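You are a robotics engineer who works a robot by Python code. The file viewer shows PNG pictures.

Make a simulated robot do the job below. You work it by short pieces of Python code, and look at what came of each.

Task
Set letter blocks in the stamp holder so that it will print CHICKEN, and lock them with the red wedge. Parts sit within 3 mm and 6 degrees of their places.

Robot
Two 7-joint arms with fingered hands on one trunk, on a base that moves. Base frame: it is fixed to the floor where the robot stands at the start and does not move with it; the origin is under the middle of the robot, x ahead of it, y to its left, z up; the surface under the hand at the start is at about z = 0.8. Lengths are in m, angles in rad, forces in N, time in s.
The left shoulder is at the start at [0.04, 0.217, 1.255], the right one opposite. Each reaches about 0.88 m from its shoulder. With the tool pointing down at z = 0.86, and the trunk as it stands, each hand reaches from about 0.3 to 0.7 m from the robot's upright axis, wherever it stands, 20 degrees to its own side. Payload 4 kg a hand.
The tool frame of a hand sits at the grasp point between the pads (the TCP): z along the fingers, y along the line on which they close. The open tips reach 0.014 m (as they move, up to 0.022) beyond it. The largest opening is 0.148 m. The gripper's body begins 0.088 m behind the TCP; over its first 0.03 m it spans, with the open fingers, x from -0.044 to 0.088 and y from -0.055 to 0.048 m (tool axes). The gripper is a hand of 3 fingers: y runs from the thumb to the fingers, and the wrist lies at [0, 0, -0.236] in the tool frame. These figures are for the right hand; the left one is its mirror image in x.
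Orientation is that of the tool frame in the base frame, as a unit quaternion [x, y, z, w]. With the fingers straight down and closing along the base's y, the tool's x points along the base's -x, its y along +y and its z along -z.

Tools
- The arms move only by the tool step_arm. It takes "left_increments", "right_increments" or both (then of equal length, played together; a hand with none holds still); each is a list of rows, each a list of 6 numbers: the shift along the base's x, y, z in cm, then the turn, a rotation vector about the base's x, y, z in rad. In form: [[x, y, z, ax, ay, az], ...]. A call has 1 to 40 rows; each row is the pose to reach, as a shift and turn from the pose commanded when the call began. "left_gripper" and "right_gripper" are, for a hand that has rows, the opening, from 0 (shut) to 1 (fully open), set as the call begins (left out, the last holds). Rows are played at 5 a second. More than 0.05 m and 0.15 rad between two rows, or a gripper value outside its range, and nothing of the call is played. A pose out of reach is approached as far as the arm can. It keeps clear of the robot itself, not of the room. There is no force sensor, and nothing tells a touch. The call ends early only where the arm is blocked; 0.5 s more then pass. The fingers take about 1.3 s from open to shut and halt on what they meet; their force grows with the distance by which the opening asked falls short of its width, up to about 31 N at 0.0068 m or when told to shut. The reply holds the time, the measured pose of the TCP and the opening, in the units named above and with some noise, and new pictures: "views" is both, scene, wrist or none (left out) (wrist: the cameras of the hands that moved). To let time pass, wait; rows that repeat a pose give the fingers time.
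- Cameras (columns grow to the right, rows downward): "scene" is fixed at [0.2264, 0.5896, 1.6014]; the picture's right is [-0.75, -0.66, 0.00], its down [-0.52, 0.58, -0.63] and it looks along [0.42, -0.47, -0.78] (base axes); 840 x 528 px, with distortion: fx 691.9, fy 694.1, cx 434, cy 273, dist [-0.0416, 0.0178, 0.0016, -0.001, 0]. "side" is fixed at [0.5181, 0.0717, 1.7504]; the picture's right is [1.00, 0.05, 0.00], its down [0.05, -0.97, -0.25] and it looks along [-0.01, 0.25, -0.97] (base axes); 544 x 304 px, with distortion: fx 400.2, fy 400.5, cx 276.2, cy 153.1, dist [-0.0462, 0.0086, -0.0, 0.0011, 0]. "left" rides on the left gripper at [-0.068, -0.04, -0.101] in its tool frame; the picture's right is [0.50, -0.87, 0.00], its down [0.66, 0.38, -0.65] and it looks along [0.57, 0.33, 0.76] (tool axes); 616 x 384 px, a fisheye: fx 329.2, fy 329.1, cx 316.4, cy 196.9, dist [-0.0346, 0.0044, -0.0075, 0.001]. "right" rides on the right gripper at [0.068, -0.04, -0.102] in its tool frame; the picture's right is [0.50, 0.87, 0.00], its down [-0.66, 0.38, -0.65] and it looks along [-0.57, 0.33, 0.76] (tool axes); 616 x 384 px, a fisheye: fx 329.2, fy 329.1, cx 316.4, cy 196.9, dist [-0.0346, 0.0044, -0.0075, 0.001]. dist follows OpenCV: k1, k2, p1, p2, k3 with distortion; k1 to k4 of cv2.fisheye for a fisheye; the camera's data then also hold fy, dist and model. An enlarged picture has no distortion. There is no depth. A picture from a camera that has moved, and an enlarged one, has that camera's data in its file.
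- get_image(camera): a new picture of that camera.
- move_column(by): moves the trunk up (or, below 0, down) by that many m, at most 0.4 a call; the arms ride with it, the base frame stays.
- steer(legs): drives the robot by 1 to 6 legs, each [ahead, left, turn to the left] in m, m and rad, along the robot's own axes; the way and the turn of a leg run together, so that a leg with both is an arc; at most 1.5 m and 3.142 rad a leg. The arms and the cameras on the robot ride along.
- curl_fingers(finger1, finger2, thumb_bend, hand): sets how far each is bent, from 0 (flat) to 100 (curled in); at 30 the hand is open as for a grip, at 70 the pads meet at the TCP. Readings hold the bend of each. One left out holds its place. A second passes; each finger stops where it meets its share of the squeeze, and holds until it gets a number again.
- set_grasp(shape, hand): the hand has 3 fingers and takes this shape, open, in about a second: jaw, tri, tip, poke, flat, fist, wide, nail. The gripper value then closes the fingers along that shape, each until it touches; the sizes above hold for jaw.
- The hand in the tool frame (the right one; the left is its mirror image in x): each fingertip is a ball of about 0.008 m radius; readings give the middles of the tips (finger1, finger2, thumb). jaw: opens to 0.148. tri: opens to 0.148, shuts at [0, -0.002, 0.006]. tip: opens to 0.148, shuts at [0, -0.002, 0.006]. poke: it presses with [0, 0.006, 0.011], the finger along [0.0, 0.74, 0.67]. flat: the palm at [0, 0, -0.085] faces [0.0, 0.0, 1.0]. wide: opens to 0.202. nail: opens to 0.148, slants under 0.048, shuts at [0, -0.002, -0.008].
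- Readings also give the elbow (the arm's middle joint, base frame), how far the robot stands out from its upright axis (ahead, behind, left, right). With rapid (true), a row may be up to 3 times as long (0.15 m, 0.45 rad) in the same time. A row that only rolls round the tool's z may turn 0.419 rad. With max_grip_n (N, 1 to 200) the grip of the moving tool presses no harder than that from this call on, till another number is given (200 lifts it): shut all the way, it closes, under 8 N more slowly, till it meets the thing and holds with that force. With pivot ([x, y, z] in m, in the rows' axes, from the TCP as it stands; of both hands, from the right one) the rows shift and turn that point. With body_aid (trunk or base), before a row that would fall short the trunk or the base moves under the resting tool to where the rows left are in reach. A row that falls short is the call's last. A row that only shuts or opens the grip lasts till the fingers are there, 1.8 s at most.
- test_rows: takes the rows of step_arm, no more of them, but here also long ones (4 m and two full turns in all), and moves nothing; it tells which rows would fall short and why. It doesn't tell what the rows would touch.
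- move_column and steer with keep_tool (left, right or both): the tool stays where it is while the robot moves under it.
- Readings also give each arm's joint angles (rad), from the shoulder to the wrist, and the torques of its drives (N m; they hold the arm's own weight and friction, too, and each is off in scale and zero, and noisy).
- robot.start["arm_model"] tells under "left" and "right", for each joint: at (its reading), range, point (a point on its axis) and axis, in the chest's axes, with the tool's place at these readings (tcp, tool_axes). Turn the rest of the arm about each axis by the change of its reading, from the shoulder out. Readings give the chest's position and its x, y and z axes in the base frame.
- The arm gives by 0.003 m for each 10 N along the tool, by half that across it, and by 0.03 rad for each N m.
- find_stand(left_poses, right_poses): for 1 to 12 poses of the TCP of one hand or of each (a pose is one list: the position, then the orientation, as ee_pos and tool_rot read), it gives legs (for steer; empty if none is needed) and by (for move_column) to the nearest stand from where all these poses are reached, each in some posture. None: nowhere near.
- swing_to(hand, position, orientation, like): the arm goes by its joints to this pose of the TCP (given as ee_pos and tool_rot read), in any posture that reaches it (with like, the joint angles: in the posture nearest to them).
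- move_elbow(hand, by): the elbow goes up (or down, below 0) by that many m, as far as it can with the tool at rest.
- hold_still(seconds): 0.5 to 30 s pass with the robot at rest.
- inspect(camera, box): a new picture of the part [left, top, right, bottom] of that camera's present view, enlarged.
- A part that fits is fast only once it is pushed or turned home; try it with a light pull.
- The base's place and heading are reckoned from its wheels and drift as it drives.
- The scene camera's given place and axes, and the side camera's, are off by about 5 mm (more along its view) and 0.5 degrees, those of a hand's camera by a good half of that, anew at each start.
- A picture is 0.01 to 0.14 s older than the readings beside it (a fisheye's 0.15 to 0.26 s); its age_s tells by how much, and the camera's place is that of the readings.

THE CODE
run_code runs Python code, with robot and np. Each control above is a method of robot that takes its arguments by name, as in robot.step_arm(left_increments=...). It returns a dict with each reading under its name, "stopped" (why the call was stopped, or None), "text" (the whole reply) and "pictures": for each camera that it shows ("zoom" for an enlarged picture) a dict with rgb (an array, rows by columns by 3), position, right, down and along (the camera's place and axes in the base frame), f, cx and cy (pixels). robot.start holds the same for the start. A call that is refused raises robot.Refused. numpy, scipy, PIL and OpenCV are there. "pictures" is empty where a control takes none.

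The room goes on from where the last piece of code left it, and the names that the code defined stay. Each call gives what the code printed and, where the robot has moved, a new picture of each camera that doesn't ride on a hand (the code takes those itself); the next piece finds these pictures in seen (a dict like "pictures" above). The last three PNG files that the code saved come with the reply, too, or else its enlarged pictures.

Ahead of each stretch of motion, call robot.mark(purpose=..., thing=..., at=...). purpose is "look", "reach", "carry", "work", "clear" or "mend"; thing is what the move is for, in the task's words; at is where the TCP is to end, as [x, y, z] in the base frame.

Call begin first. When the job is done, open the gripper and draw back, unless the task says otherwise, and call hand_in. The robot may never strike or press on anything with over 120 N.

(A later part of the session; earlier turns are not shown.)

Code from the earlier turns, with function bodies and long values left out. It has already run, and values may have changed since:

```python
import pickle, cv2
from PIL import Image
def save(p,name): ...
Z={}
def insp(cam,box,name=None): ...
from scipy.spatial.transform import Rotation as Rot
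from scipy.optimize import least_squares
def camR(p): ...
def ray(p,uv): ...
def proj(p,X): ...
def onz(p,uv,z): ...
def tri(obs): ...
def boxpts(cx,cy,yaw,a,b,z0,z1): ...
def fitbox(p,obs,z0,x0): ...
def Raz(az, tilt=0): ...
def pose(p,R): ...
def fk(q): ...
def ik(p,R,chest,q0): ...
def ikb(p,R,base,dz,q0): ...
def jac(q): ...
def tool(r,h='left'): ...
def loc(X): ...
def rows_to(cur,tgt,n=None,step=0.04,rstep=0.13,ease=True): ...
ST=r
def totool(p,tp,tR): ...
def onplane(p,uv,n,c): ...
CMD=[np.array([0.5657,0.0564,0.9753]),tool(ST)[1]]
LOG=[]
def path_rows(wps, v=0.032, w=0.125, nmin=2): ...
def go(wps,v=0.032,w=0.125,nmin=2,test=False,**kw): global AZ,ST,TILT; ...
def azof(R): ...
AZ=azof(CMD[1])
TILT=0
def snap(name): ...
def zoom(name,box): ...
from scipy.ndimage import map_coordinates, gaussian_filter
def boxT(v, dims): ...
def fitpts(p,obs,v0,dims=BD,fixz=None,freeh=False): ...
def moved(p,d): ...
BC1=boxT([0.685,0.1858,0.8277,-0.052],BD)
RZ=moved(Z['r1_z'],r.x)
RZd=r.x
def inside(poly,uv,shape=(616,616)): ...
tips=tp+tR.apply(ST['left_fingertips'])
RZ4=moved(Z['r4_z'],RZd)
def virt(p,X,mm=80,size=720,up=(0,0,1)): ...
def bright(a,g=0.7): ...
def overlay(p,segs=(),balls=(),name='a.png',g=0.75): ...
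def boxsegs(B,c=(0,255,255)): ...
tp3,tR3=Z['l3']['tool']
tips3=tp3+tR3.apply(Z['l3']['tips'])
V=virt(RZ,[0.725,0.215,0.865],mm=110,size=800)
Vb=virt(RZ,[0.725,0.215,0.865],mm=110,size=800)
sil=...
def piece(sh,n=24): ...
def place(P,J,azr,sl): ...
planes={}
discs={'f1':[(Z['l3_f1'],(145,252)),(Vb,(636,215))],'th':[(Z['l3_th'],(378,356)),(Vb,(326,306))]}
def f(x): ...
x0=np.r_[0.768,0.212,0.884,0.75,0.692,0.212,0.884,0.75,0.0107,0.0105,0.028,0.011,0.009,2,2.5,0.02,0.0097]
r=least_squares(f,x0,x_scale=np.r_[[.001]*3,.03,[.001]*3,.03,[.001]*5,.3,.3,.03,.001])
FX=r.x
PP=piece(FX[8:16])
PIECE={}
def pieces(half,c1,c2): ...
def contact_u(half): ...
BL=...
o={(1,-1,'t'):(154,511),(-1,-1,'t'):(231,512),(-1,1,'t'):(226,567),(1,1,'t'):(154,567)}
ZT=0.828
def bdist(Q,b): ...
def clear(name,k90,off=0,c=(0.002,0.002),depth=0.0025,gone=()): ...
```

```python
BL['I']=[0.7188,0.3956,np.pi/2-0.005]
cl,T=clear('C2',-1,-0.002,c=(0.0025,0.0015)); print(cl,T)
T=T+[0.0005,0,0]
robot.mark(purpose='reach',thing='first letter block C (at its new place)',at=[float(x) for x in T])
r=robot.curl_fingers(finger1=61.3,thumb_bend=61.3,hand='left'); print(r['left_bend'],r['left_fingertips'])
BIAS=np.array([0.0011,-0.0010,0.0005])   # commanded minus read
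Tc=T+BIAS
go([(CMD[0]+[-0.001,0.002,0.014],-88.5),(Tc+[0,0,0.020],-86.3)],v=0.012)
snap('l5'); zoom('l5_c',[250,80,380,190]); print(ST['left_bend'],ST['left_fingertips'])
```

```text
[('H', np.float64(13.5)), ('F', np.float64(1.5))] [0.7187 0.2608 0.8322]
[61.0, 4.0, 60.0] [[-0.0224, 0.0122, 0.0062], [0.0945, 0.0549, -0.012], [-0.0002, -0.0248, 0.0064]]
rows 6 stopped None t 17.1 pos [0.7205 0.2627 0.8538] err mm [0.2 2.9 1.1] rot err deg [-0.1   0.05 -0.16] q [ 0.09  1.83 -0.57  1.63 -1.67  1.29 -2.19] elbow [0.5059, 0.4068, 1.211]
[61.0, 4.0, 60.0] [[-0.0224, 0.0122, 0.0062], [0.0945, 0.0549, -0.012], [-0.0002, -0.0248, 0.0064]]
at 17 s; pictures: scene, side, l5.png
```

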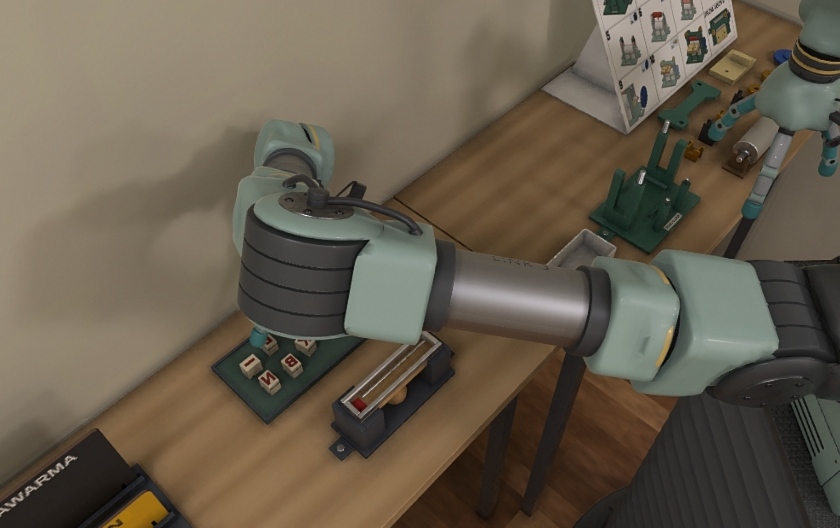

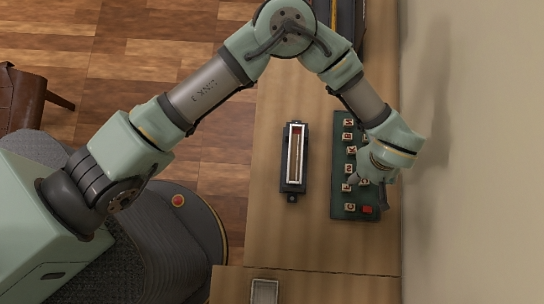

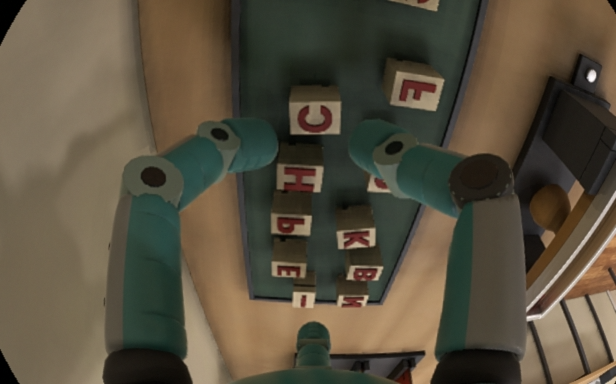

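```python
def zoom(name,box):
    p=insp('left',[int(b) for b in box],name); p['tool']=tool(ST); p['cmd']=(CMD[0].copy(),CMD[1]); p['tips']=np.array(ST['left_fingertips']); return p
def zoomat(name,X,half=45):
    r=robot.get_image(camera='left'); uv=proj(r['pictures']['left'],X)[0]
    return zoom(name,[max(0,uv[0]-half),max(0,uv[1]-half),min(616,uv[0]+half),min(384,uv[1]+half)])
def edgefit(p,segf,v0,free,search=(24,12,6,4),mask=None,prior=None,ns=14):
    # segf(v) -> list of (a,b,polarity); polarity +1: brighter on the left of a->b in the picture, 0: either
    img=p['rgb'].astype(float); img=np.stack([gaussian_filter(img[...,c],1.2) for c in range(3)],-1); img=np.sqrt(img+4)
    v=np.array(v0,float); ts=np.linspace(0.08,0.92,ns); H,W=img.shape[:2]
    def pts(v): return np.concatenate([a+np.outer(ts,b-a) for a,b in segf(v)])
    def dirs(v): return np.concatenate([np.tile((b-a)/np.linalg.norm(b-a),(ns,1)) for a,b in segf(v)])
    for S in search:
        X=pts(v); uv=proj(p,X); t=proj(p,X+dirs(v)*1e-4)-uv; t/=np.linalg.norm(t,axis=1)[:,None]; n=np.c_[-t[:,1],t[:,0]]
        ks=np.arange(-S-1,S+1.01,0.5); obs=np.zeros(len(X)); wt=np.zeros(len(X))
        for i in range(len(X)):
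            if not(S+2<uv[i,0]<W-S-2 and S+2<uv[i,1]<H-S-2): continue
            if mask is not None and not mask(uv[i],X[i]): continue
            c=uv[i]+ks[:,None,None]*n[i]+np.array([-2,0,2])[None,:,None]*t[i]
            pr=np.stack([map_coordinates(img[...,ch],[c[...,1],c[...,0]],order=1).mean(1) for ch in range(3)],-1)
            gm=np.linalg.norm(pr[4:]-pr[:-4],axis=1); kk=ks[2:-2]; sc=gm*np.exp(-0.5*(kk/(S*1.0))**2); j=sc.argmax()
            if gm[j]<0.35: continue
            lo,hi=max(j-3,0),min(j+4,len(gm)); w_=np.maximum(gm[lo:hi]-0.5*gm[j],0); obs[i]=(kk[lo:hi]*w_).sum()/w_.sum(); wt[i]=1
        tgt=uv+n*obs[:,None]
        def f(x):
            vv=v.copy(); vv[free]=x; r=((proj(p,pts(vv))-tgt)*n).sum(1)*wt
            return np.r_[r,prior(vv)] if prior else r
        r=least_squares(f,v[free],x_scale=0.001,loss='cauchy',f_scale=max(S/6,0.8)); v[free]=r.x
    rr=r.fun[:len(wt)][wt>0]; return v,dict(n=int(wt.sum()),inl=int((np.abs(rr)<1.5).sum()),med=round(float(np.median(np.abs(rr))),2))
BD=(0.022,0.016,0.0196)
def visedges(v,dims,cam,bottom=True):
    B=boxT(v,dims); k=[(1,1),(1,-1),(-1,-1),(-1,1)]; s=[]; vis=[]
    c=np.mean([B(a+('t',)) for a in k],0)
    for i in range(4):
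        a,b=k[i],k[(i+1)%4]; m=(B(a+('t',))+B(b+('t',)))/2; nrm=(m-c)/np.linalg.norm(m-c); d=cam-m; vis.append(nrm@d/np.linalg.norm(d)>0.08); s.append((a+('t',),b+('t',)))
    for i in range(4):
        a,b=k[i],k[(i+1)%4]
        if vis[i] and bottom: s.append((a+('b',),b+('b',)))
        if vis[i] or vis[i-1]: s.append((a+('t',),a+('b',)))
    return s
def fitblock(p,v0,dims=BD,free=None,bottom=True,show='a.png',**kw):
    E=visedges(v0,dims,p['position'],bottom)
    def segf(v):
        B=boxT(v,dims); return [(B(a),B(b)) for a,b in E]
    v,info=edgefit(p,segf,v0,free if free is not None else list(range(len(v0))),**kw)
    if show: overlay(p,segf(v),name=show)
    return v,info
def pinchframe(p):
    tp,tR=p['tool']; u=tR.apply([-0.8660254,-0.5,0]); z=tR.apply([0,0,-1]); a=np.cross(z,u); return tp,np.array([a,u,z])
def inhand(p,v):
    tp,M=pinchframe(p); R=Rot.from_euler('z',v[3])
    if len(v)>4: R=R*Rot.from_rotvec([v[4],v[5],0])
    ex=M@R.apply([1,0,0]); ez=M@R.apply([0,0,1])
    return (M@(v[:3]-tp)*1000).round(2), round(float(np.degrees(np.arctan(-ex[1]/ex[0]))),2), np.degrees(ez[:2]).round(2)
p=zoomat('l5_c',[0.7195,0.2483,0.82],42)
v,info=fitblock(p,[0.7195,0.2483,0.828,0.066]); print(v,info,inhand(p,v))
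p=zoom('l5_f',[260,100,370,180]); save(p,'b.png')
```

```text
[0.7195 0.2468 0.8276 0.0695] {'n': 98, 'inl': 90, 'med': 0.43} (array([ -1.96,  15.78, -26.27]), 0.45, array([-0.06,  0.1 ]))
at 17 s; pictures: a.png, b.png
```

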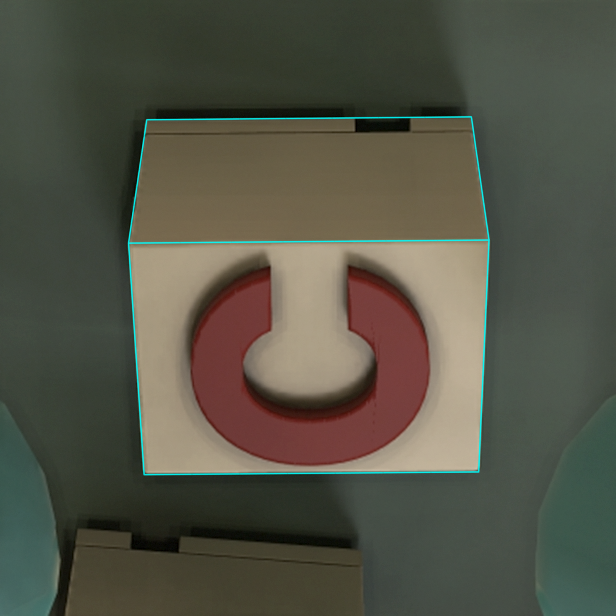

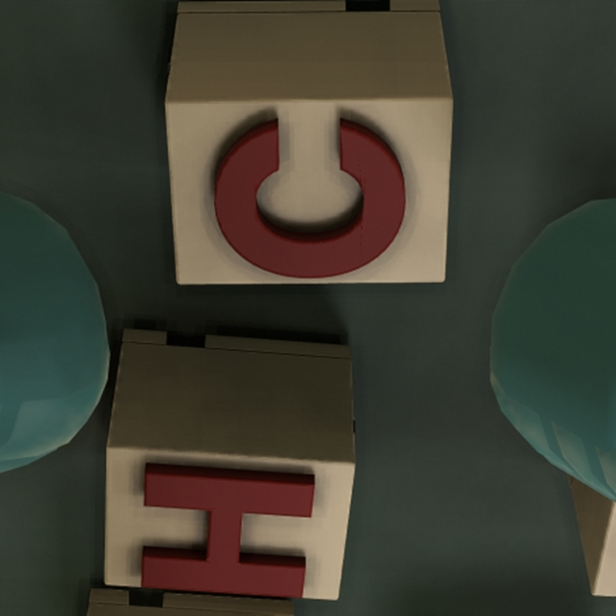

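```python
def atz(p,uv,zh):
    tp,M=pinchframe(p); o,d=ray(p,uv); o=M@(o-tp); d=M@d; return (o+d*(zh-o[2])/d[2])*1000
f1e,the=atz(p,(109,365),-0.0067),atz(p,(490,368),-0.0067); print(f1e,the)
h=inhand(Z['l5_c'],v)[0]; want=np.array([the[0]+11+1.7,12.3,-4.2]); tp,M=pinchframe(p)
dW=M.T@(h-want)/1000; print(want,dW)
go([(CMD[0]+dW*[1,1,0.4],-86.1),(CMD[0]+dW,-86.1)],v=0.006)
snap('l6'); p=zoom('l6_c',[260,90,370,190]); tp,M=pinchframe(p); v6,info=fitblock(p,v,search=(40,20,10,5)); print(v6,info,inhand(p,v6))
q=insp('right',[572,205,616,270],'r6_z'); V=virt(moved(q,RZd),[0.72,0.245,0.83],mm=90,size=700); overlay(V,boxsegs(boxT(v6,BD))[:0],name='b.png')
```

```text
[12.4767 12.4327 -6.7   ] [-15.0005  12.1509  -6.7   ]
[-2.3005 12.3    -4.2   ] [ 0.0005 -0.0035 -0.0221]
rows 6 stopped None t 18.8 pos [0.721  0.2569 0.8306] err mm [ 0.2  0.6 -0.1] rot err deg [ 0.26 -0.01  0.15] q [ 0.05  1.78 -0.53  1.62 -1.73  1.28 -2.14] elbow [0.5131, 0.4089, 1.1912]
[0.719  0.2477 0.8276 0.0713] {'n': 98, 'inl': 91, 'med': 0.38} (array([-2.64,  9.04, -3.  ]), 0.03, array([ 0.02, -0.26]))
at 19 s; pictures: scene, side, l6.png, a.png, b.png
```

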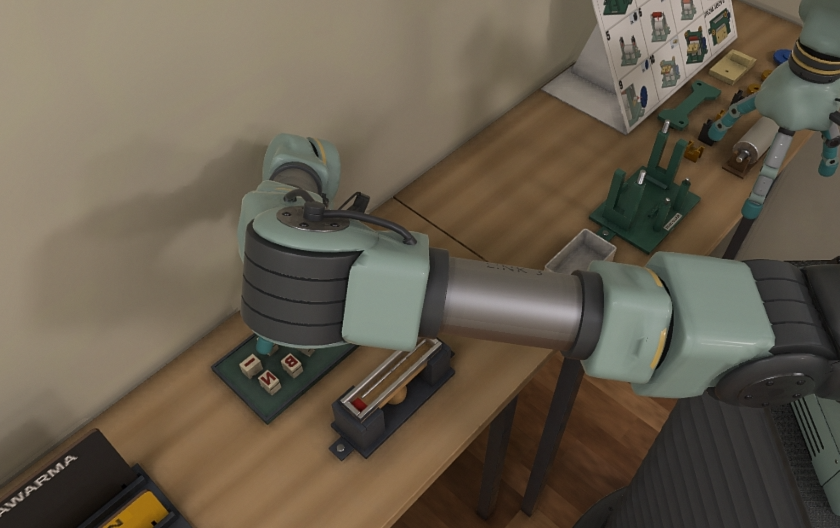

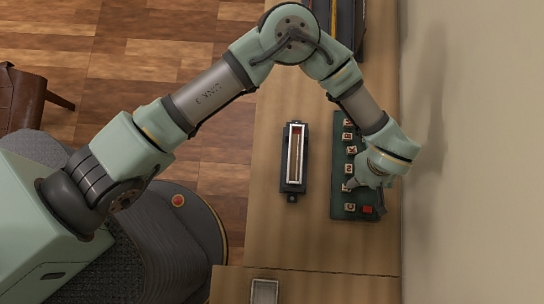

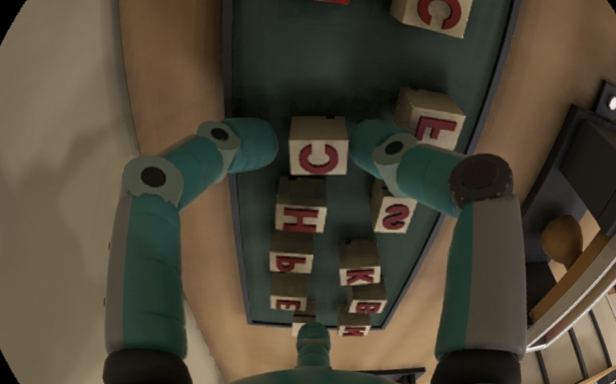

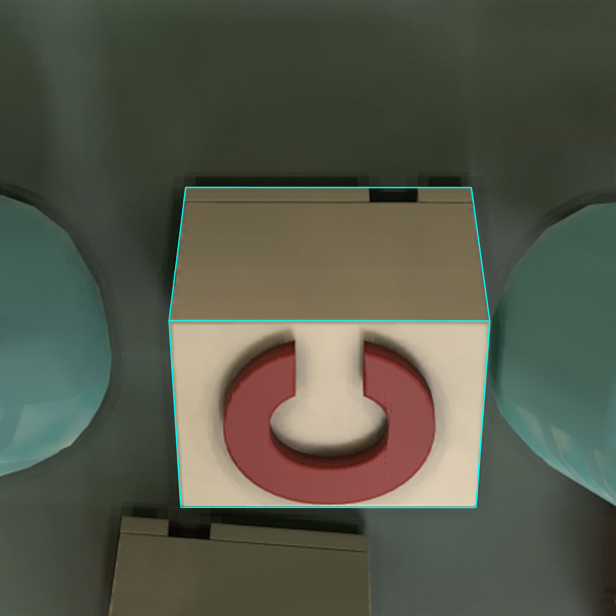

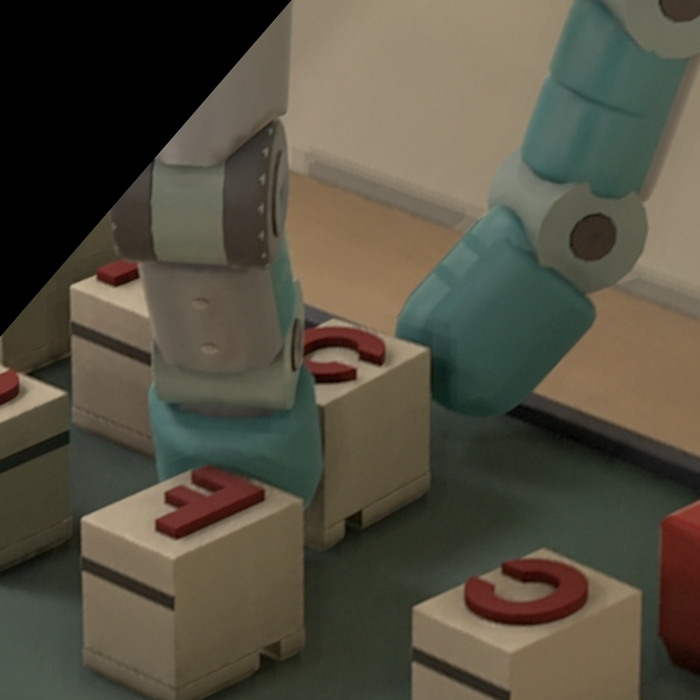

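```python
r=robot.curl_fingers(finger1=68,thumb_bend=68,hand='left'); ST=r; print(r['stopped'],r['left_bend'],r['left_fingertips'],r['left_grip_width'],r['time_s'])
snap('l7'); p=zoom('l7_c',[260,90,370,190]); v7,info=fitblock(p,np.r_[v6,0,0],search=(30,15,8,4)); print(v7,info,inhand(p,v7))
q=insp('right',[572,205,616,270],'r7_z'); V=virt(moved(q,RZd),[0.72,0.245,0.83],mm=90,size=700); overlay(V,name='b.png')
```

```text
None [59.0, 4.0, 68.0] [[-0.0192, 0.0151, 0.0105], [0.0945, 0.0549, -0.012], [0.0001, -0.0104, 0.0061]] 0.0184 20.2
[ 0.7193  0.2506  0.8244 -0.1556  0.2733 -0.0349] {'n': 39, 'inl': 25, 'med': 0.76} (array([-2.63,  5.73, -6.04]), -13.23, array([-5.27, 14.44]))
at 20 s; pictures: scene, side, l7.png, a.png, b.png
```

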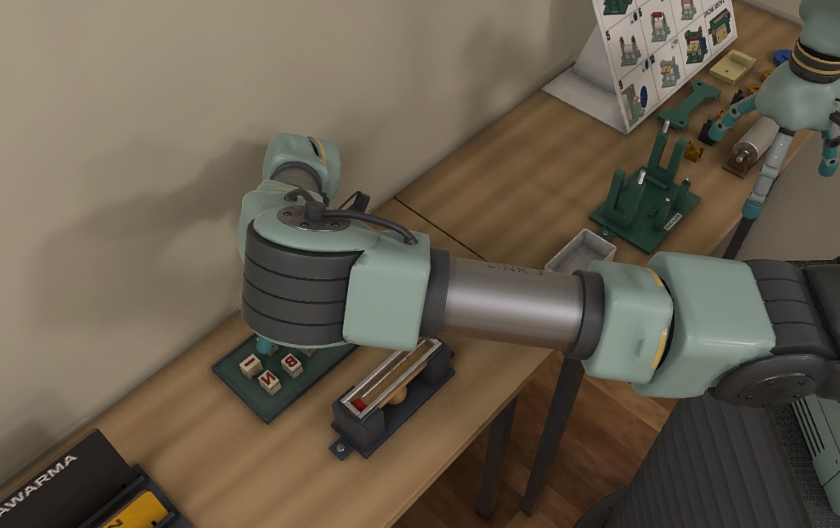

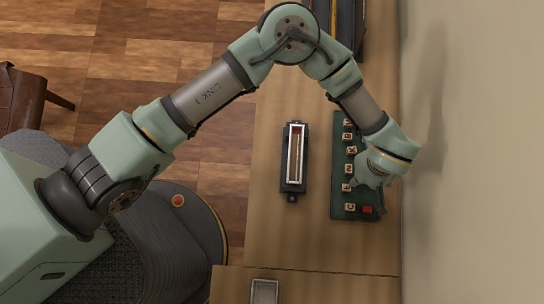

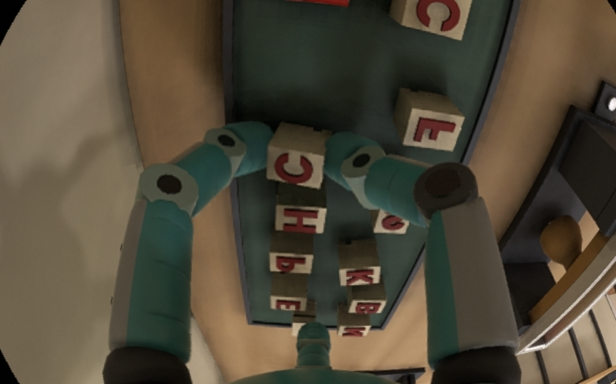

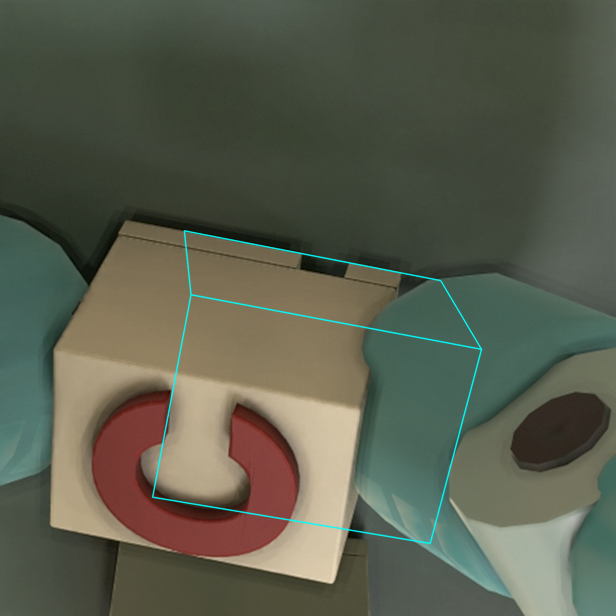

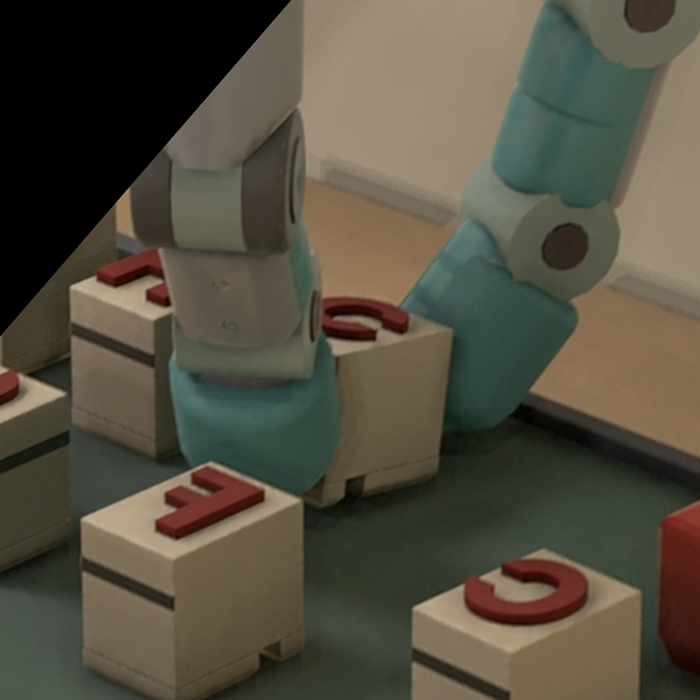

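```python
o={(1,-1,'t'):(54,349),(-1,-1,'t'):(362,404),(-1,1,'t'):(335,583),(1,1,'t'):(51,526),(1,-1,'b'):(126,220),(-1,-1,'b'):(403,272)}
v7,_,e=fitpts(Z['l7_c'],o,np.r_[v6,0,0],dims=BD); print(v7,e,inhand(Z['l7_c'],v7))
def tipsP(tips):
    t=np.array(tips); u=t@np.array([-0.8660254,-0.5,0]); a=t@np.array([-0.5,0.8660254,0]); return (np.c_[a,u,-t[:,2]]*1000).round(1)
print(tipsP(ST['left_fingertips']),tipsP(Z['l6']['tips']))
tp,tR=tool(ST); tips=tp+tR.apply(ST['left_fingertips'])
Rb=Rot.from_euler('z',v7[3])*Rot.from_rotvec([v7[4],v7[5],0]); print('tips in block frame',(Rb.inv().apply(tips-v7[:3])*1000).round(1))
p=zoom('l7_d',[215,95,395,215]); overlay(p,boxsegs(boxT(v7,BD)),[(tips[0],.008),(tips[2],.008)],'a.png'); print(ST['text'])
```

```text
[ 0.7276  0.2509  0.8307 -0.035   0.004   0.1778] 2.3 (array([5.74, 6.01, 0.25]), -6.08, array([10.17,  1.1 ]))
[[  22.7    9.1  -10.5]
 [   0.3 -109.3   12. ]
 [  -9.1    5.1   -6.1]] [[  21.8   13.3   -6.2]
 [   0.3 -109.3   12. ]
 [ -21.4   12.6   -6.4]]
tips in block frame [[ 18.8  -1.3  -7.5]
 [-19.4 114.1   8.4]
 [-13.4  -0.7  -8.9]]
time_s: 20.2
left_ee_pos: [0.7215, 0.2565, 0.8305]
left_tool_rot: [0.469, 0.883, 0.002, 0.0]
left_grip_width: 0.0184
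left_shape: fingers
left_bend: [59.0, 4.0, 68.0]
left_fingertips: [[-0.0192, 0.0151, 0.0105], [0.0945, 0.0549, -0.012], [0.0001, -0.0104, 0.0061]]
left_joint angles: [0.051, 1.778, -0.532, 1.621, -1.724, 1.279, -2.143]
left_joint torques: [5.19, 18.71, 5.8, -2.17, -0.14, -0.16, -0.02]
left_elbow: [0.5144, 0.4063, 1.1948]
right_ee_pos: [0.3437, -0.1885, 1.0004]
right_tool_rot: [0.399, 0.917, -0.001, -0.002]
right_grip_width: 0.1477
right_shape: jaw
right_bend: [30.0, 30.0, 30.0]
right_fingertips: [[0.0713, 0.0409, 0.0055], [-0.0712, 0.0407, 0.0065], [0.0004, -0.0815, 0.0059]]
right_joint angles: [1.616, 0.087, -1.264, 1.855, -2.32, 2.36, 2.482]
right_joint torques: [19.21, 0.51, 5.27, -1.3, 0.08, -0.05, -0.44]
right_elbow: [0.1659, -0.3904, 1.1547]
trunk travel left (down, up): [-0.305, 0.201]
robot x, y, heading: [0.0489, 0.0619, -0.82]
stands out: [0.477, 0.276, 0.708, 0.285]
chest position: [0.0542, 0.057, 1.1297]
chest axes: [[0.6823, -0.7311, -0.0033], [0.7311, 0.6823, -0.0021], [0.0038, -0.0009, 1.0]]
at 20 s; pictures: a.png
```

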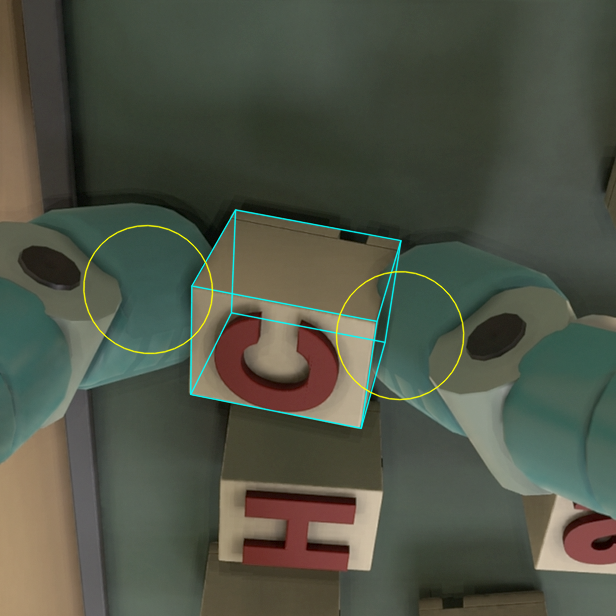

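```python
robot.mark(purpose='mend',thing='first letter block C, even out the pinch',at=[float(x) for x in CMD[0]])
r=robot.curl_fingers(finger1=63.8,thumb_bend=63.8,hand='left'); ST=r; print(r['stopped'],r['left_bend'],tipsP(r['left_fingertips']),r['left_grip_width'],r['time_s'])
snap('l8'); p=zoom('l8_c',[260,90,370,190]); save(p,'a.png')
q=insp('right',[572,205,616,270],'r8_z'); V=virt(moved(q,RZd),[0.72,0.245,0.83],mm=90,size=700); overlay(V,name='b.png')
```

```text
None [57.0, 4.0, 63.0] [[  23.8   17.6   -8.4]
 [   0.3 -109.3   12. ]
 [ -17.4    9.5   -5.5]] 0.0271 21.1
at 21 s; pictures: scene, side, l8.png, a.png, b.png
```

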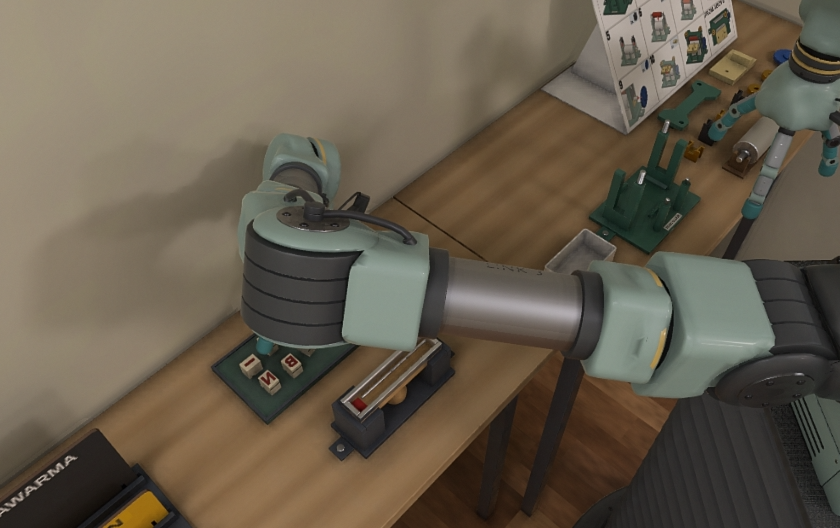

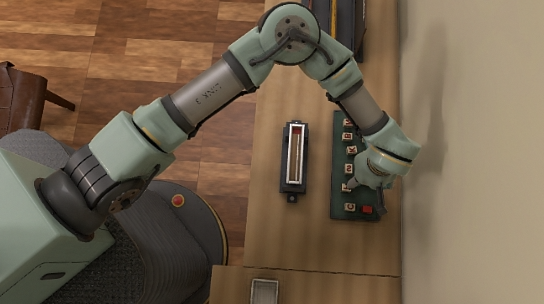

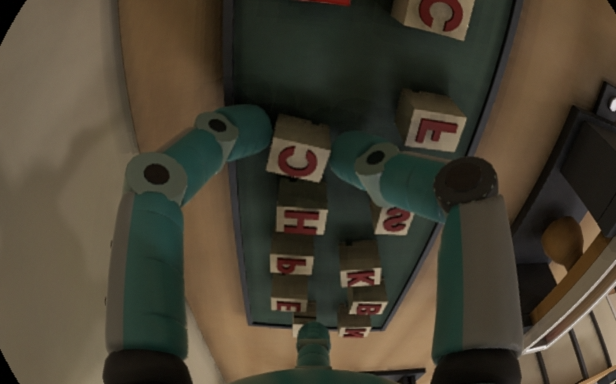

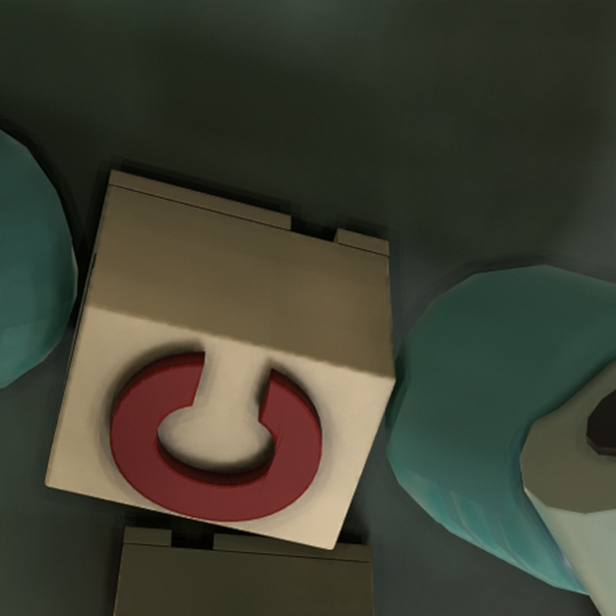

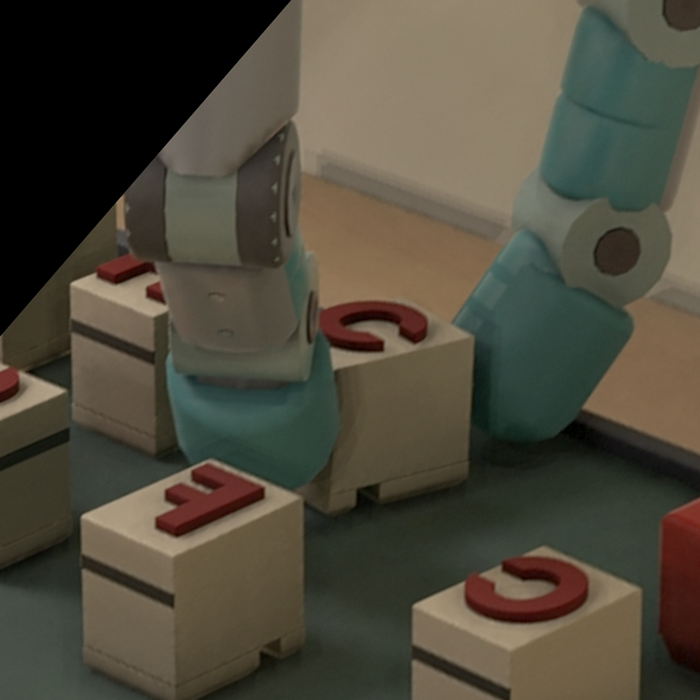

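```python
r=robot.hold_still(seconds=0.5); ST=r; print(r['left_bend'],tipsP(r['left_fingertips']),r['time_s'])
p=zoom('l9_c',[260,90,370,190])
o={(1,-1,'t'):(85,306),(-1,-1,'t'):(395,379),(-1,1,'t'):(334,549),(1,1,'t'):(45,485),(1,-1,'b'):(111,169),(-1,-1,'b'):(389,240)}
v8,_,e=fitpts(p,o,np.r_[v6,0,0],dims=BD); print(v8,e,inhand(p,v8))
v9,info=fitblock(p,v8,search=(12,6,4)); print(v9,info,inhand(p,v9))
tp,tR=tool(ST); tips=tp+tR.apply(ST['left_fingertips'])
p=zoom('l9_d',[185,85,405,215]); overlay(p,boxsegs(boxT(v9,BD)),[(tips[0],.008),(tips[2],.008)],'b.png')
```

```text
[57.0, 4.0, 63.0] [[  24.8   18.3   -8.6]
 [   0.3 -109.3   12. ]
 [ -19.2   10.4   -6.3]] 21.6
[ 0.729   0.2487  0.8294 -0.1985 -0.0141  0.0004] 1.5 (array([ 7.5 ,  7.98, -0.45]), -15.42, array([ 0.26, -1.03]))
[ 0.729   0.2482  0.8299 -0.204  -0.007  -0.0059] {'n': 98, 'inl': 88, 'med': 0.6} (array([ 7.4 ,  8.44, -0.  ]), -15.74, array([-0.19, -0.73]))
at 22 s; pictures: scene, side, a.png, b.png
```

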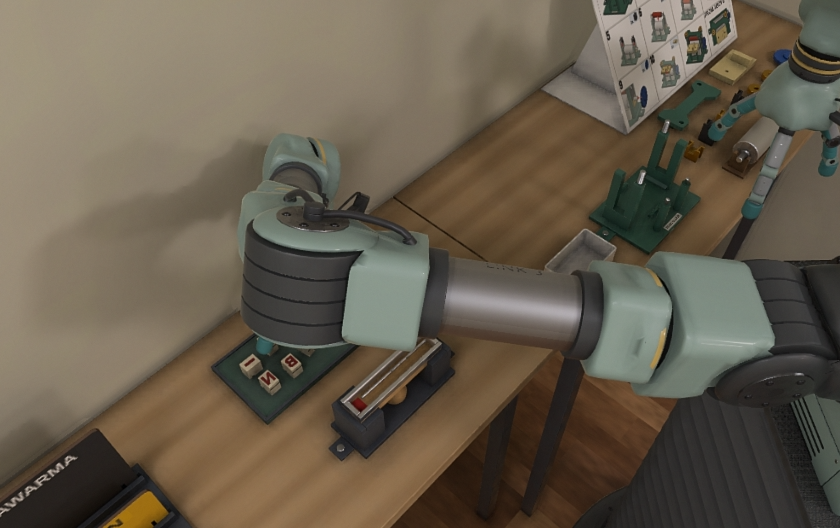

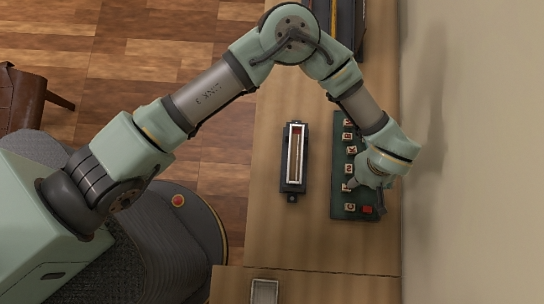

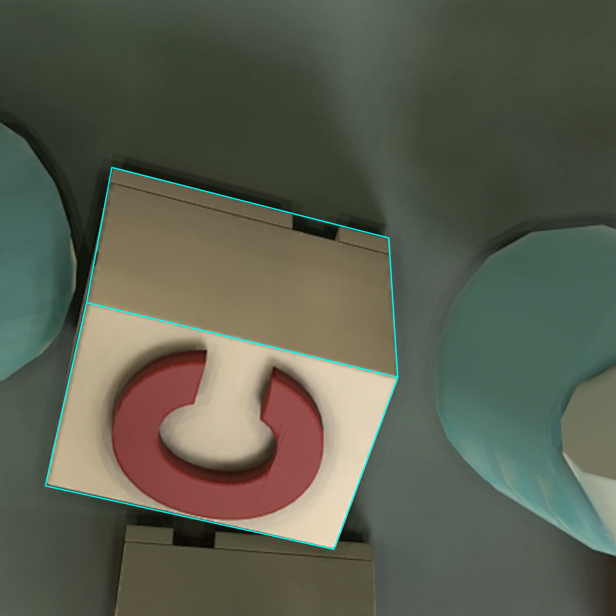

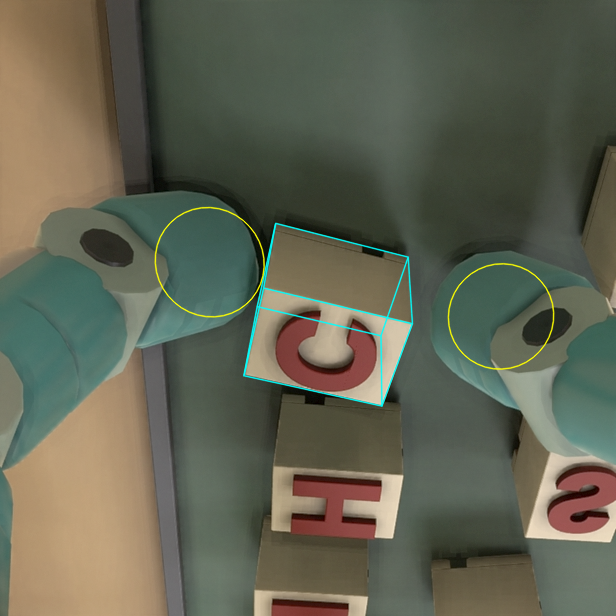

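```python
p=zoomat('l9_h',[0.7248,0.2817,0.82],42); vh,info=fitblock(p,[0.7248,0.2817,0.828,-0.02],show='a.png'); print('H',vh,info)
p=zoomat('l9_c2',[0.729,0.2485,0.82],42); vc,info=fitblock(p,[0.729,0.2485,0.829,-0.2],show='b.png'); print('C',vc,info,inhand(p,vc))
vc2,info=fitblock(p,[0.729,0.2495,0.8277,-0.2],free=[0,1,3],show='c.png'); print('C fixed z',vc2,info,inhand(p,vc2)); print(tool(ST))
```

```text
H [ 0.7262  0.2805  0.83   -0.0246] {'n': 96, 'inl': 75, 'med': 0.4}
C [ 0.729   0.2481  0.83   -0.199 ] {'n': 97, 'inl': 71, 'med': 0.75} (array([7.42, 8.56, 0.17]), -15.45, array([ 0.02, -0.26]))
C fixed z [ 0.7288  0.2497  0.8277 -0.1975] {'n': 98, 'inl': 49, 'med': 1.58} (array([ 7.33,  6.99, -2.17]), -15.37, array([ 0.02, -0.26]))
(array([0.721 , 0.2561, 0.8299]), Rotation.from_matrix(array([[-0.5599,  0.8285,  0.0001],
                            [ 0.8285,  0.5599,  0.0045],
                            [ 0.0036,  0.0026, -1.    ]])))
at 22 s; pictures: a.png, b.png, c.png
```

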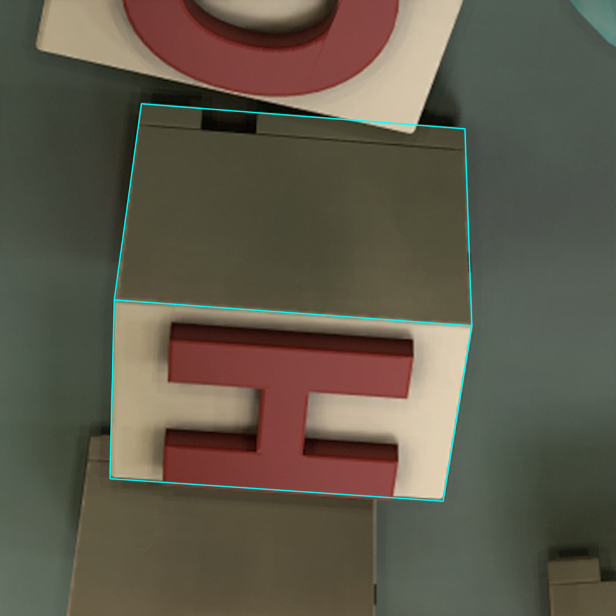

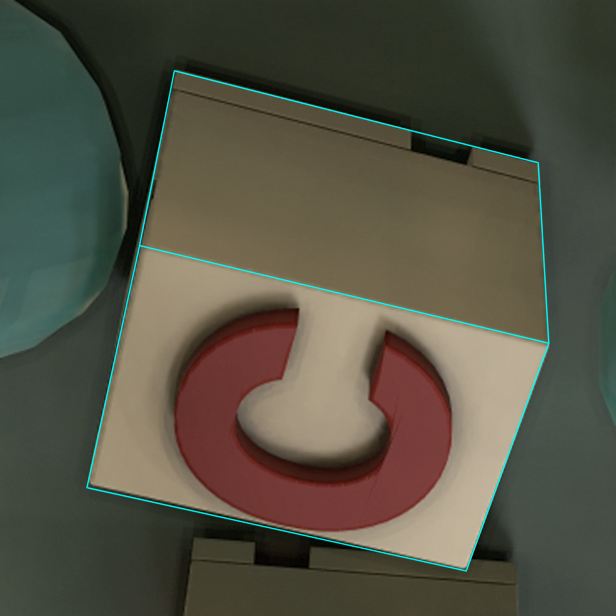

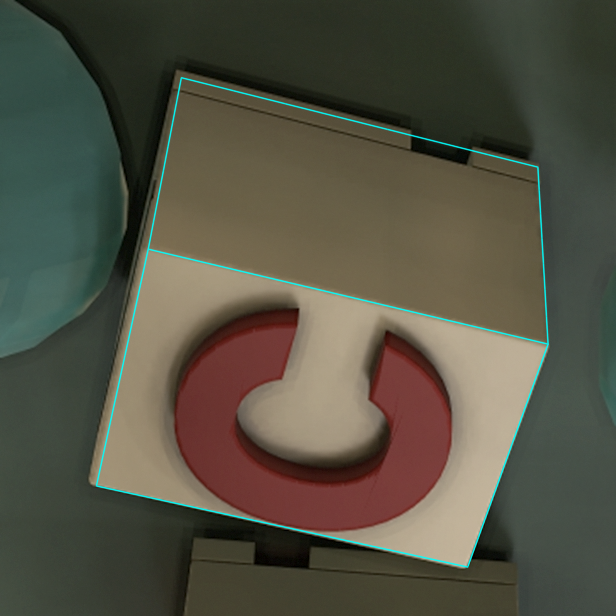

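```python
def target_for(p,v,want,az):
    # TCP (commanded) that puts the block's top centre at 'want' (a,u,z in mm) with the hand at azimuth az
    tp,M=pinchframe(p); a=np.radians(az); u=np.array([np.cos(a),np.sin(a),0]); av=np.array([-u[1],u[0],0])
    return p['cmd'][0]+(v[:3]-tp)-(av*want[0]+u*want[1]+np.array([0,0,want[2]]))/1000
def path_rows_hold(rows,n): return rows+[rows[-1]]*n
def go(wps,v=0.032,w=0.125,nmin=2,test=False,hold=0,**kw):
    global ST,AZ,TILT
    rows,Y=path_rows(wps,v,w,nmin); rows=rows+[rows[-1]]*hold
    if test: print(len(rows),robot.test_rows(left_increments=rows)['text']); return
    r=robot.step_arm(left_increments=rows,**kw); ST=r
    CMD[0]=Y[-1,:3].copy(); CMD[1]=Raz(Y[-1,3],Y[-1,4]); AZ=Y[-1,3]; TILT=Y[-1,4]
    p,R=tool(r); LOG.append((CMD[0].copy(),AZ,p,R))
    print('rows',len(rows),'stopped',r['stopped'],'t',r['time_s'],'pos',p,'err mm',((p-CMD[0])*1000).round(1),'rot err deg',np.degrees((R*CMD[1].inv()).as_rotvec()).round(2),'q',np.round(r['left_joint angles'],2),'elbow',r['left_elbow'])
    if r['stopped']: print(r['text'])
    return r
def curl(f1=None,th=None,f2=None):
    global ST
    kw={k:v for k,v in (('finger1',f1),('thumb_bend',th),('finger2',f2)) if v is not None}
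    ST=robot.curl_fingers(hand='left',**kw); print('curl',ST['stopped'],ST['left_bend'],tipsP(ST['left_fingertips'])[[0,2]].tolist(),ST['time_s'])
def rest(s=0.5):
    global ST
    ST=robot.hold_still(seconds=s); print('rest',ST['left_bend'],tipsP(ST['left_fingertips'])[[0,2]].tolist(),ST['left_ee_pos'],ST['time_s'])
az=AZ-15.5; T=target_for(Z['l9_c2'],vc,(-1.25,11,-4.2),az); print(T-CMD[0])
robot.mark(purpose='mend',thing='first letter block C, grip anew',at=[float(x) for x in T])
curl(f1=56,th=61)
go([(T,az)],v=0.004,w=0.08,max_grip_n=200)
curl(f1=61)
snap('l10'); p=zoom('l10_c',[260,90,370,190]); v,info=fitblock(p,[0.729,0.2485,0.829,-0.2]); print(v,info,inhand(p,v))
```

```text
[0.0114 0.0025 0.0043]
curl None [55.0, 4.0, 61.0] [[29.8, 17.8, -6.1], [-21.7, 12.4, -6.6]] 22.7
rows 6 stopped None t 24.3 pos [0.731  0.2585 0.8338] err mm [-1.3 -0.3 -1.2] rot err deg [0.13 0.19 0.15] q [ 0.01  1.76 -0.47  1.57 -1.73  1.32 -2.47] elbow [0.519, 0.4037, 1.1867]
curl None [61.0, 4.0, 61.0] [[21.0, 12.1, -4.7], [-21.7, 12.4, -6.6]] 25.2
[ 0.7293  0.2481  0.8273 -0.2044] {'n': 98, 'inl': 97, 'med': 0.32} (array([ 0.59, 10.62, -6.28]), -0.26, array([-0.21, -0.09]))
at 25 s; pictures: scene, side, l10.png, a.png
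```

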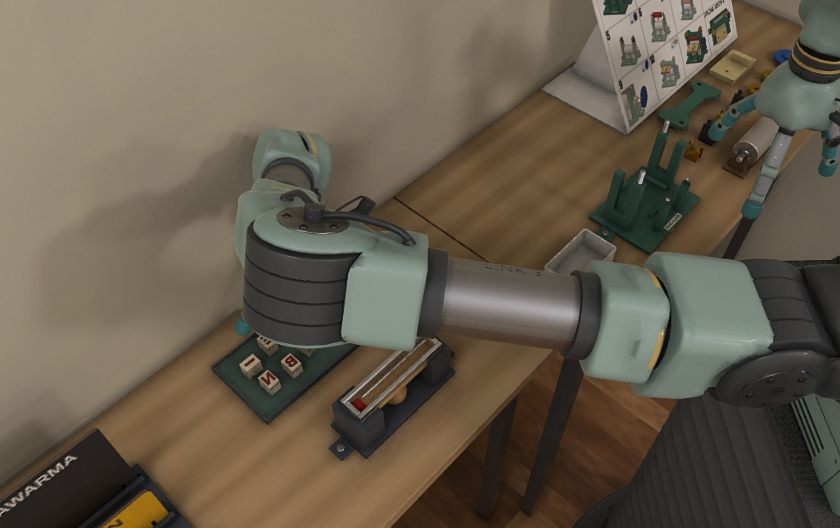

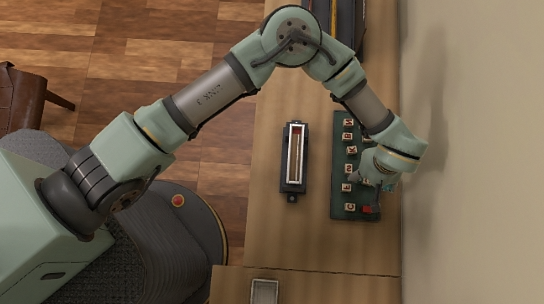

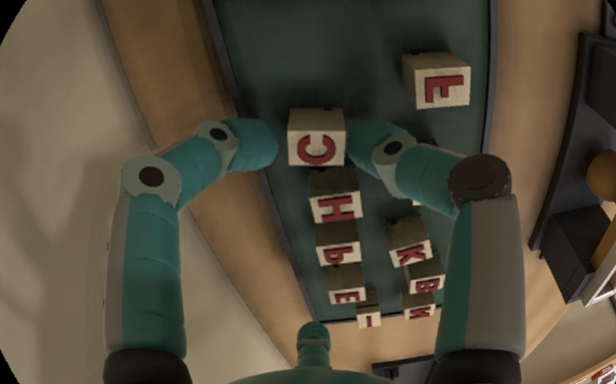

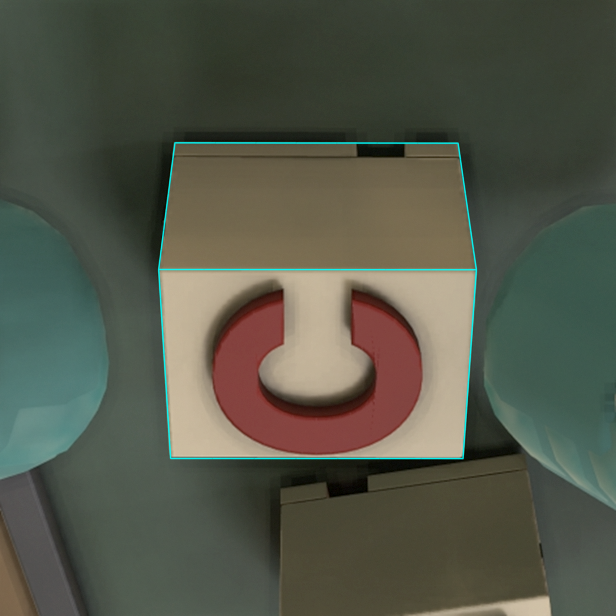

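```python
for n in ['l3','l3_c','l4','l4_c','l5','l5_c','l6','l6_c','l7','l7_c','l8_c','l9_c','l10','l10_c']:
    p=Z[n]; tp,tR=p['tool']; q=totool(p,tp,tR); print(n,(q['position']*1000).round(1),q['right'].round(4),q['along'].round(4),p['f'],p['cx'],p['cy'],p['age_s'])
```

```text
l3 [ -69.6  -39.8 -103.2] [ 0.4994 -0.8663 -0.0035] [0.5676 0.3242 0.7568] 329.2 316.4 196.9 0.158
l3_c [ -69.6  -39.8 -103.2] [ 0.4994 -0.8663 -0.0035] [0.5676 0.3242 0.7568] 2297.9 318.6 1059.3 0.158
l4 [ -69.2  -41.4 -103.1] [ 0.5011 -0.8654  0.0017] [0.5651 0.3288 0.7566] 329.2 316.4 196.9 0.158
l4_c [ -69.2  -41.4 -103.1] [ 0.5011 -0.8654  0.0017] [0.5651 0.3288 0.7566] 2297.9 174.9 321.7 0.158
l5 [ -69.3  -42.7 -101.9] [ 0.5002 -0.866  -0.0012] [0.5663 0.326  0.7569] 329.2 316.4 196.9 0.175
l5_c [ -69.3  -42.7 -101.9] [ 0.5002 -0.866  -0.0012] [0.5663 0.326  0.7569] 2206.1 317.7 898.7 0.175
l6 [ -68.   -41.5 -101.8] [ 0.4999 -0.8661  0.0017] [0.5647 0.3273 0.7577] 329.2 316.4 196.9 0.159
l6_c [ -68.   -41.5 -101.8] [ 0.4999 -0.8661  0.0017] [0.5647 0.3273 0.7577] 1751.9 316.0 625.6 0.159
l7 [ -68.3  -42.6 -104. ] [ 0.4997 -0.8662  0.0001] [0.5655 0.3263 0.7574] 329.2 316.4 196.9 0.159
l7_c [ -68.3  -42.6 -104. ] [ 0.4997 -0.8662  0.0001] [0.5655 0.3263 0.7574] 1751.9 316.0 625.6 0.159
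l8_c [ -68.9  -39.7 -103.9] [ 0.4996 -0.8663  0.0026] [0.5639 0.3274 0.7582] 1751.9 316.0 625.6 0.159
l9_c [ -69.   -39.7 -104. ] [ 0.4994 -0.8664  0.0026] [0.5639 0.3273 0.7582] 1751.9 316.0 625.6 0.169
l10 [ -69.   -39.2 -101.6] [ 0.5014 -0.8652  0.    ] [0.5662 0.328  0.7562] 329.2 316.4 196.9 0.16
l10_c [ -69.   -39.2 -101.6] [ 0.5014 -0.8652  0.    ] [0.5662 0.328  0.7562] 1751.9 316.0 625.6 0.16
at 25 s; pictures: none, as the robot has not moved
```

```python
MPOS=np.array([-0.0685,-0.03955,-0.102]); _al=np.array([0.5668,0.32724,0.7561]); _al/=np.linalg.norm(_al); _rt=np.array([0.5,-0.8660254,0]); MR=np.array([_rt,np.cross(_al,_rt),_al])
def camtool(p):
    Rt=camR(p).T@MR; return np.array(p['position'])-Rt@MPOS, Rot.from_matrix(Rt)
def pinchframe(p):
    tp,tR=camtool(p); u=tR.apply([-0.8660254,-0.5,0]); z=tR.apply([0,0,-1]); a=np.cross(z,u); return tp,np.array([a,u,z])
tp3,M3=pinchframe(Z['l3'])
for i,(k,azr) in enumerate((('f1',np.radians(-30.1)),('th',np.radians(-150.1)))):
    Q,_=place(PP,FX[4*i:4*i+3],azr,FX[4*i+3]); PIECE[k]=(Q-tp3)@M3.T
print('contact',contact_u(0.011),contact_u(0.008),[Q[:,2].min() for Q in PIECE.values()])
for n,vv in (('l6_c',v6),('l7_c',v7),('l9_c2',vc),('l10_c',v)): print(n,inhand(Z[n],vv))
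print(atz(Z['l10_c'],(108,362),-0.0079),atz(Z['l10_c'],(484,368),-0.0079))
tp,M=pinchframe(Z['l10_c'])
go([(CMD[0]+M.T@np.array([-0.0008,0,-0.0012]),AZ)],nmin=1)
curl(f1=64.3,th=64.3); rest()
snap('l11'); p=zoom('l11_c',[260,90,370,190]); v11,info=fitblock(p,np.r_[v,0,0],search=(30,15,8,4)); print(v11,info,inhand(p,v11))
```

```text
contact [-0.      0.0094 -0.0078] [-0.      0.0076 -0.0078] [np.float64(-0.018833876197718258), np.float64(-0.016765134997250096)]
l6_c (array([-0.89,  8.27, -2.58]), 0.03, array([ 0.12, -0.12]))
l7_c (array([ 8.45,  4.46, -1.58]), -6.08, array([10.18,  1.22]))
l9_c2 (array([ 7.12,  7.69, -1.57]), -15.49, array([ 0.17, -0.07]))
l10_c (array([-0.05, 10.36, -5.9 ]), -0.17, array([-0.21, -0.08]))
[15.2676  9.5607 -7.9   ] [-12.3663   9.044   -7.9   ]
rows 1 stopped None t 25.8 pos [0.7309 0.2602 0.8329] err mm [-0.6  1.3 -0.9] rot err deg [0.13 0.19 0.15] q [ 0.01  1.76 -0.48  1.57 -1.72  1.31 -2.47] elbow [0.5153, 0.4038, 1.189]
curl None [64.0, 4.0, 63.0] [[17.0, 9.1, -5.7], [-17.6, 10.3, -4.5]] 27.1
rest [64.0, 4.0, 63.0] [[17.0, 9.1, -5.7], [-17.6, 10.3, -4.5]] [0.7308, 0.2602, 0.8329] 27.6
[ 0.7289  0.2501  0.8239 -0.2155  0.1813  0.0356] {'n': 72, 'inl': 35, 'med': 1.63} (array([ 1.8 , 10.43, -9.23]), -0.59, array([ 1.69, 10.35]))
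at 28 s; pictures: scene, side, l11.png, a.png
```

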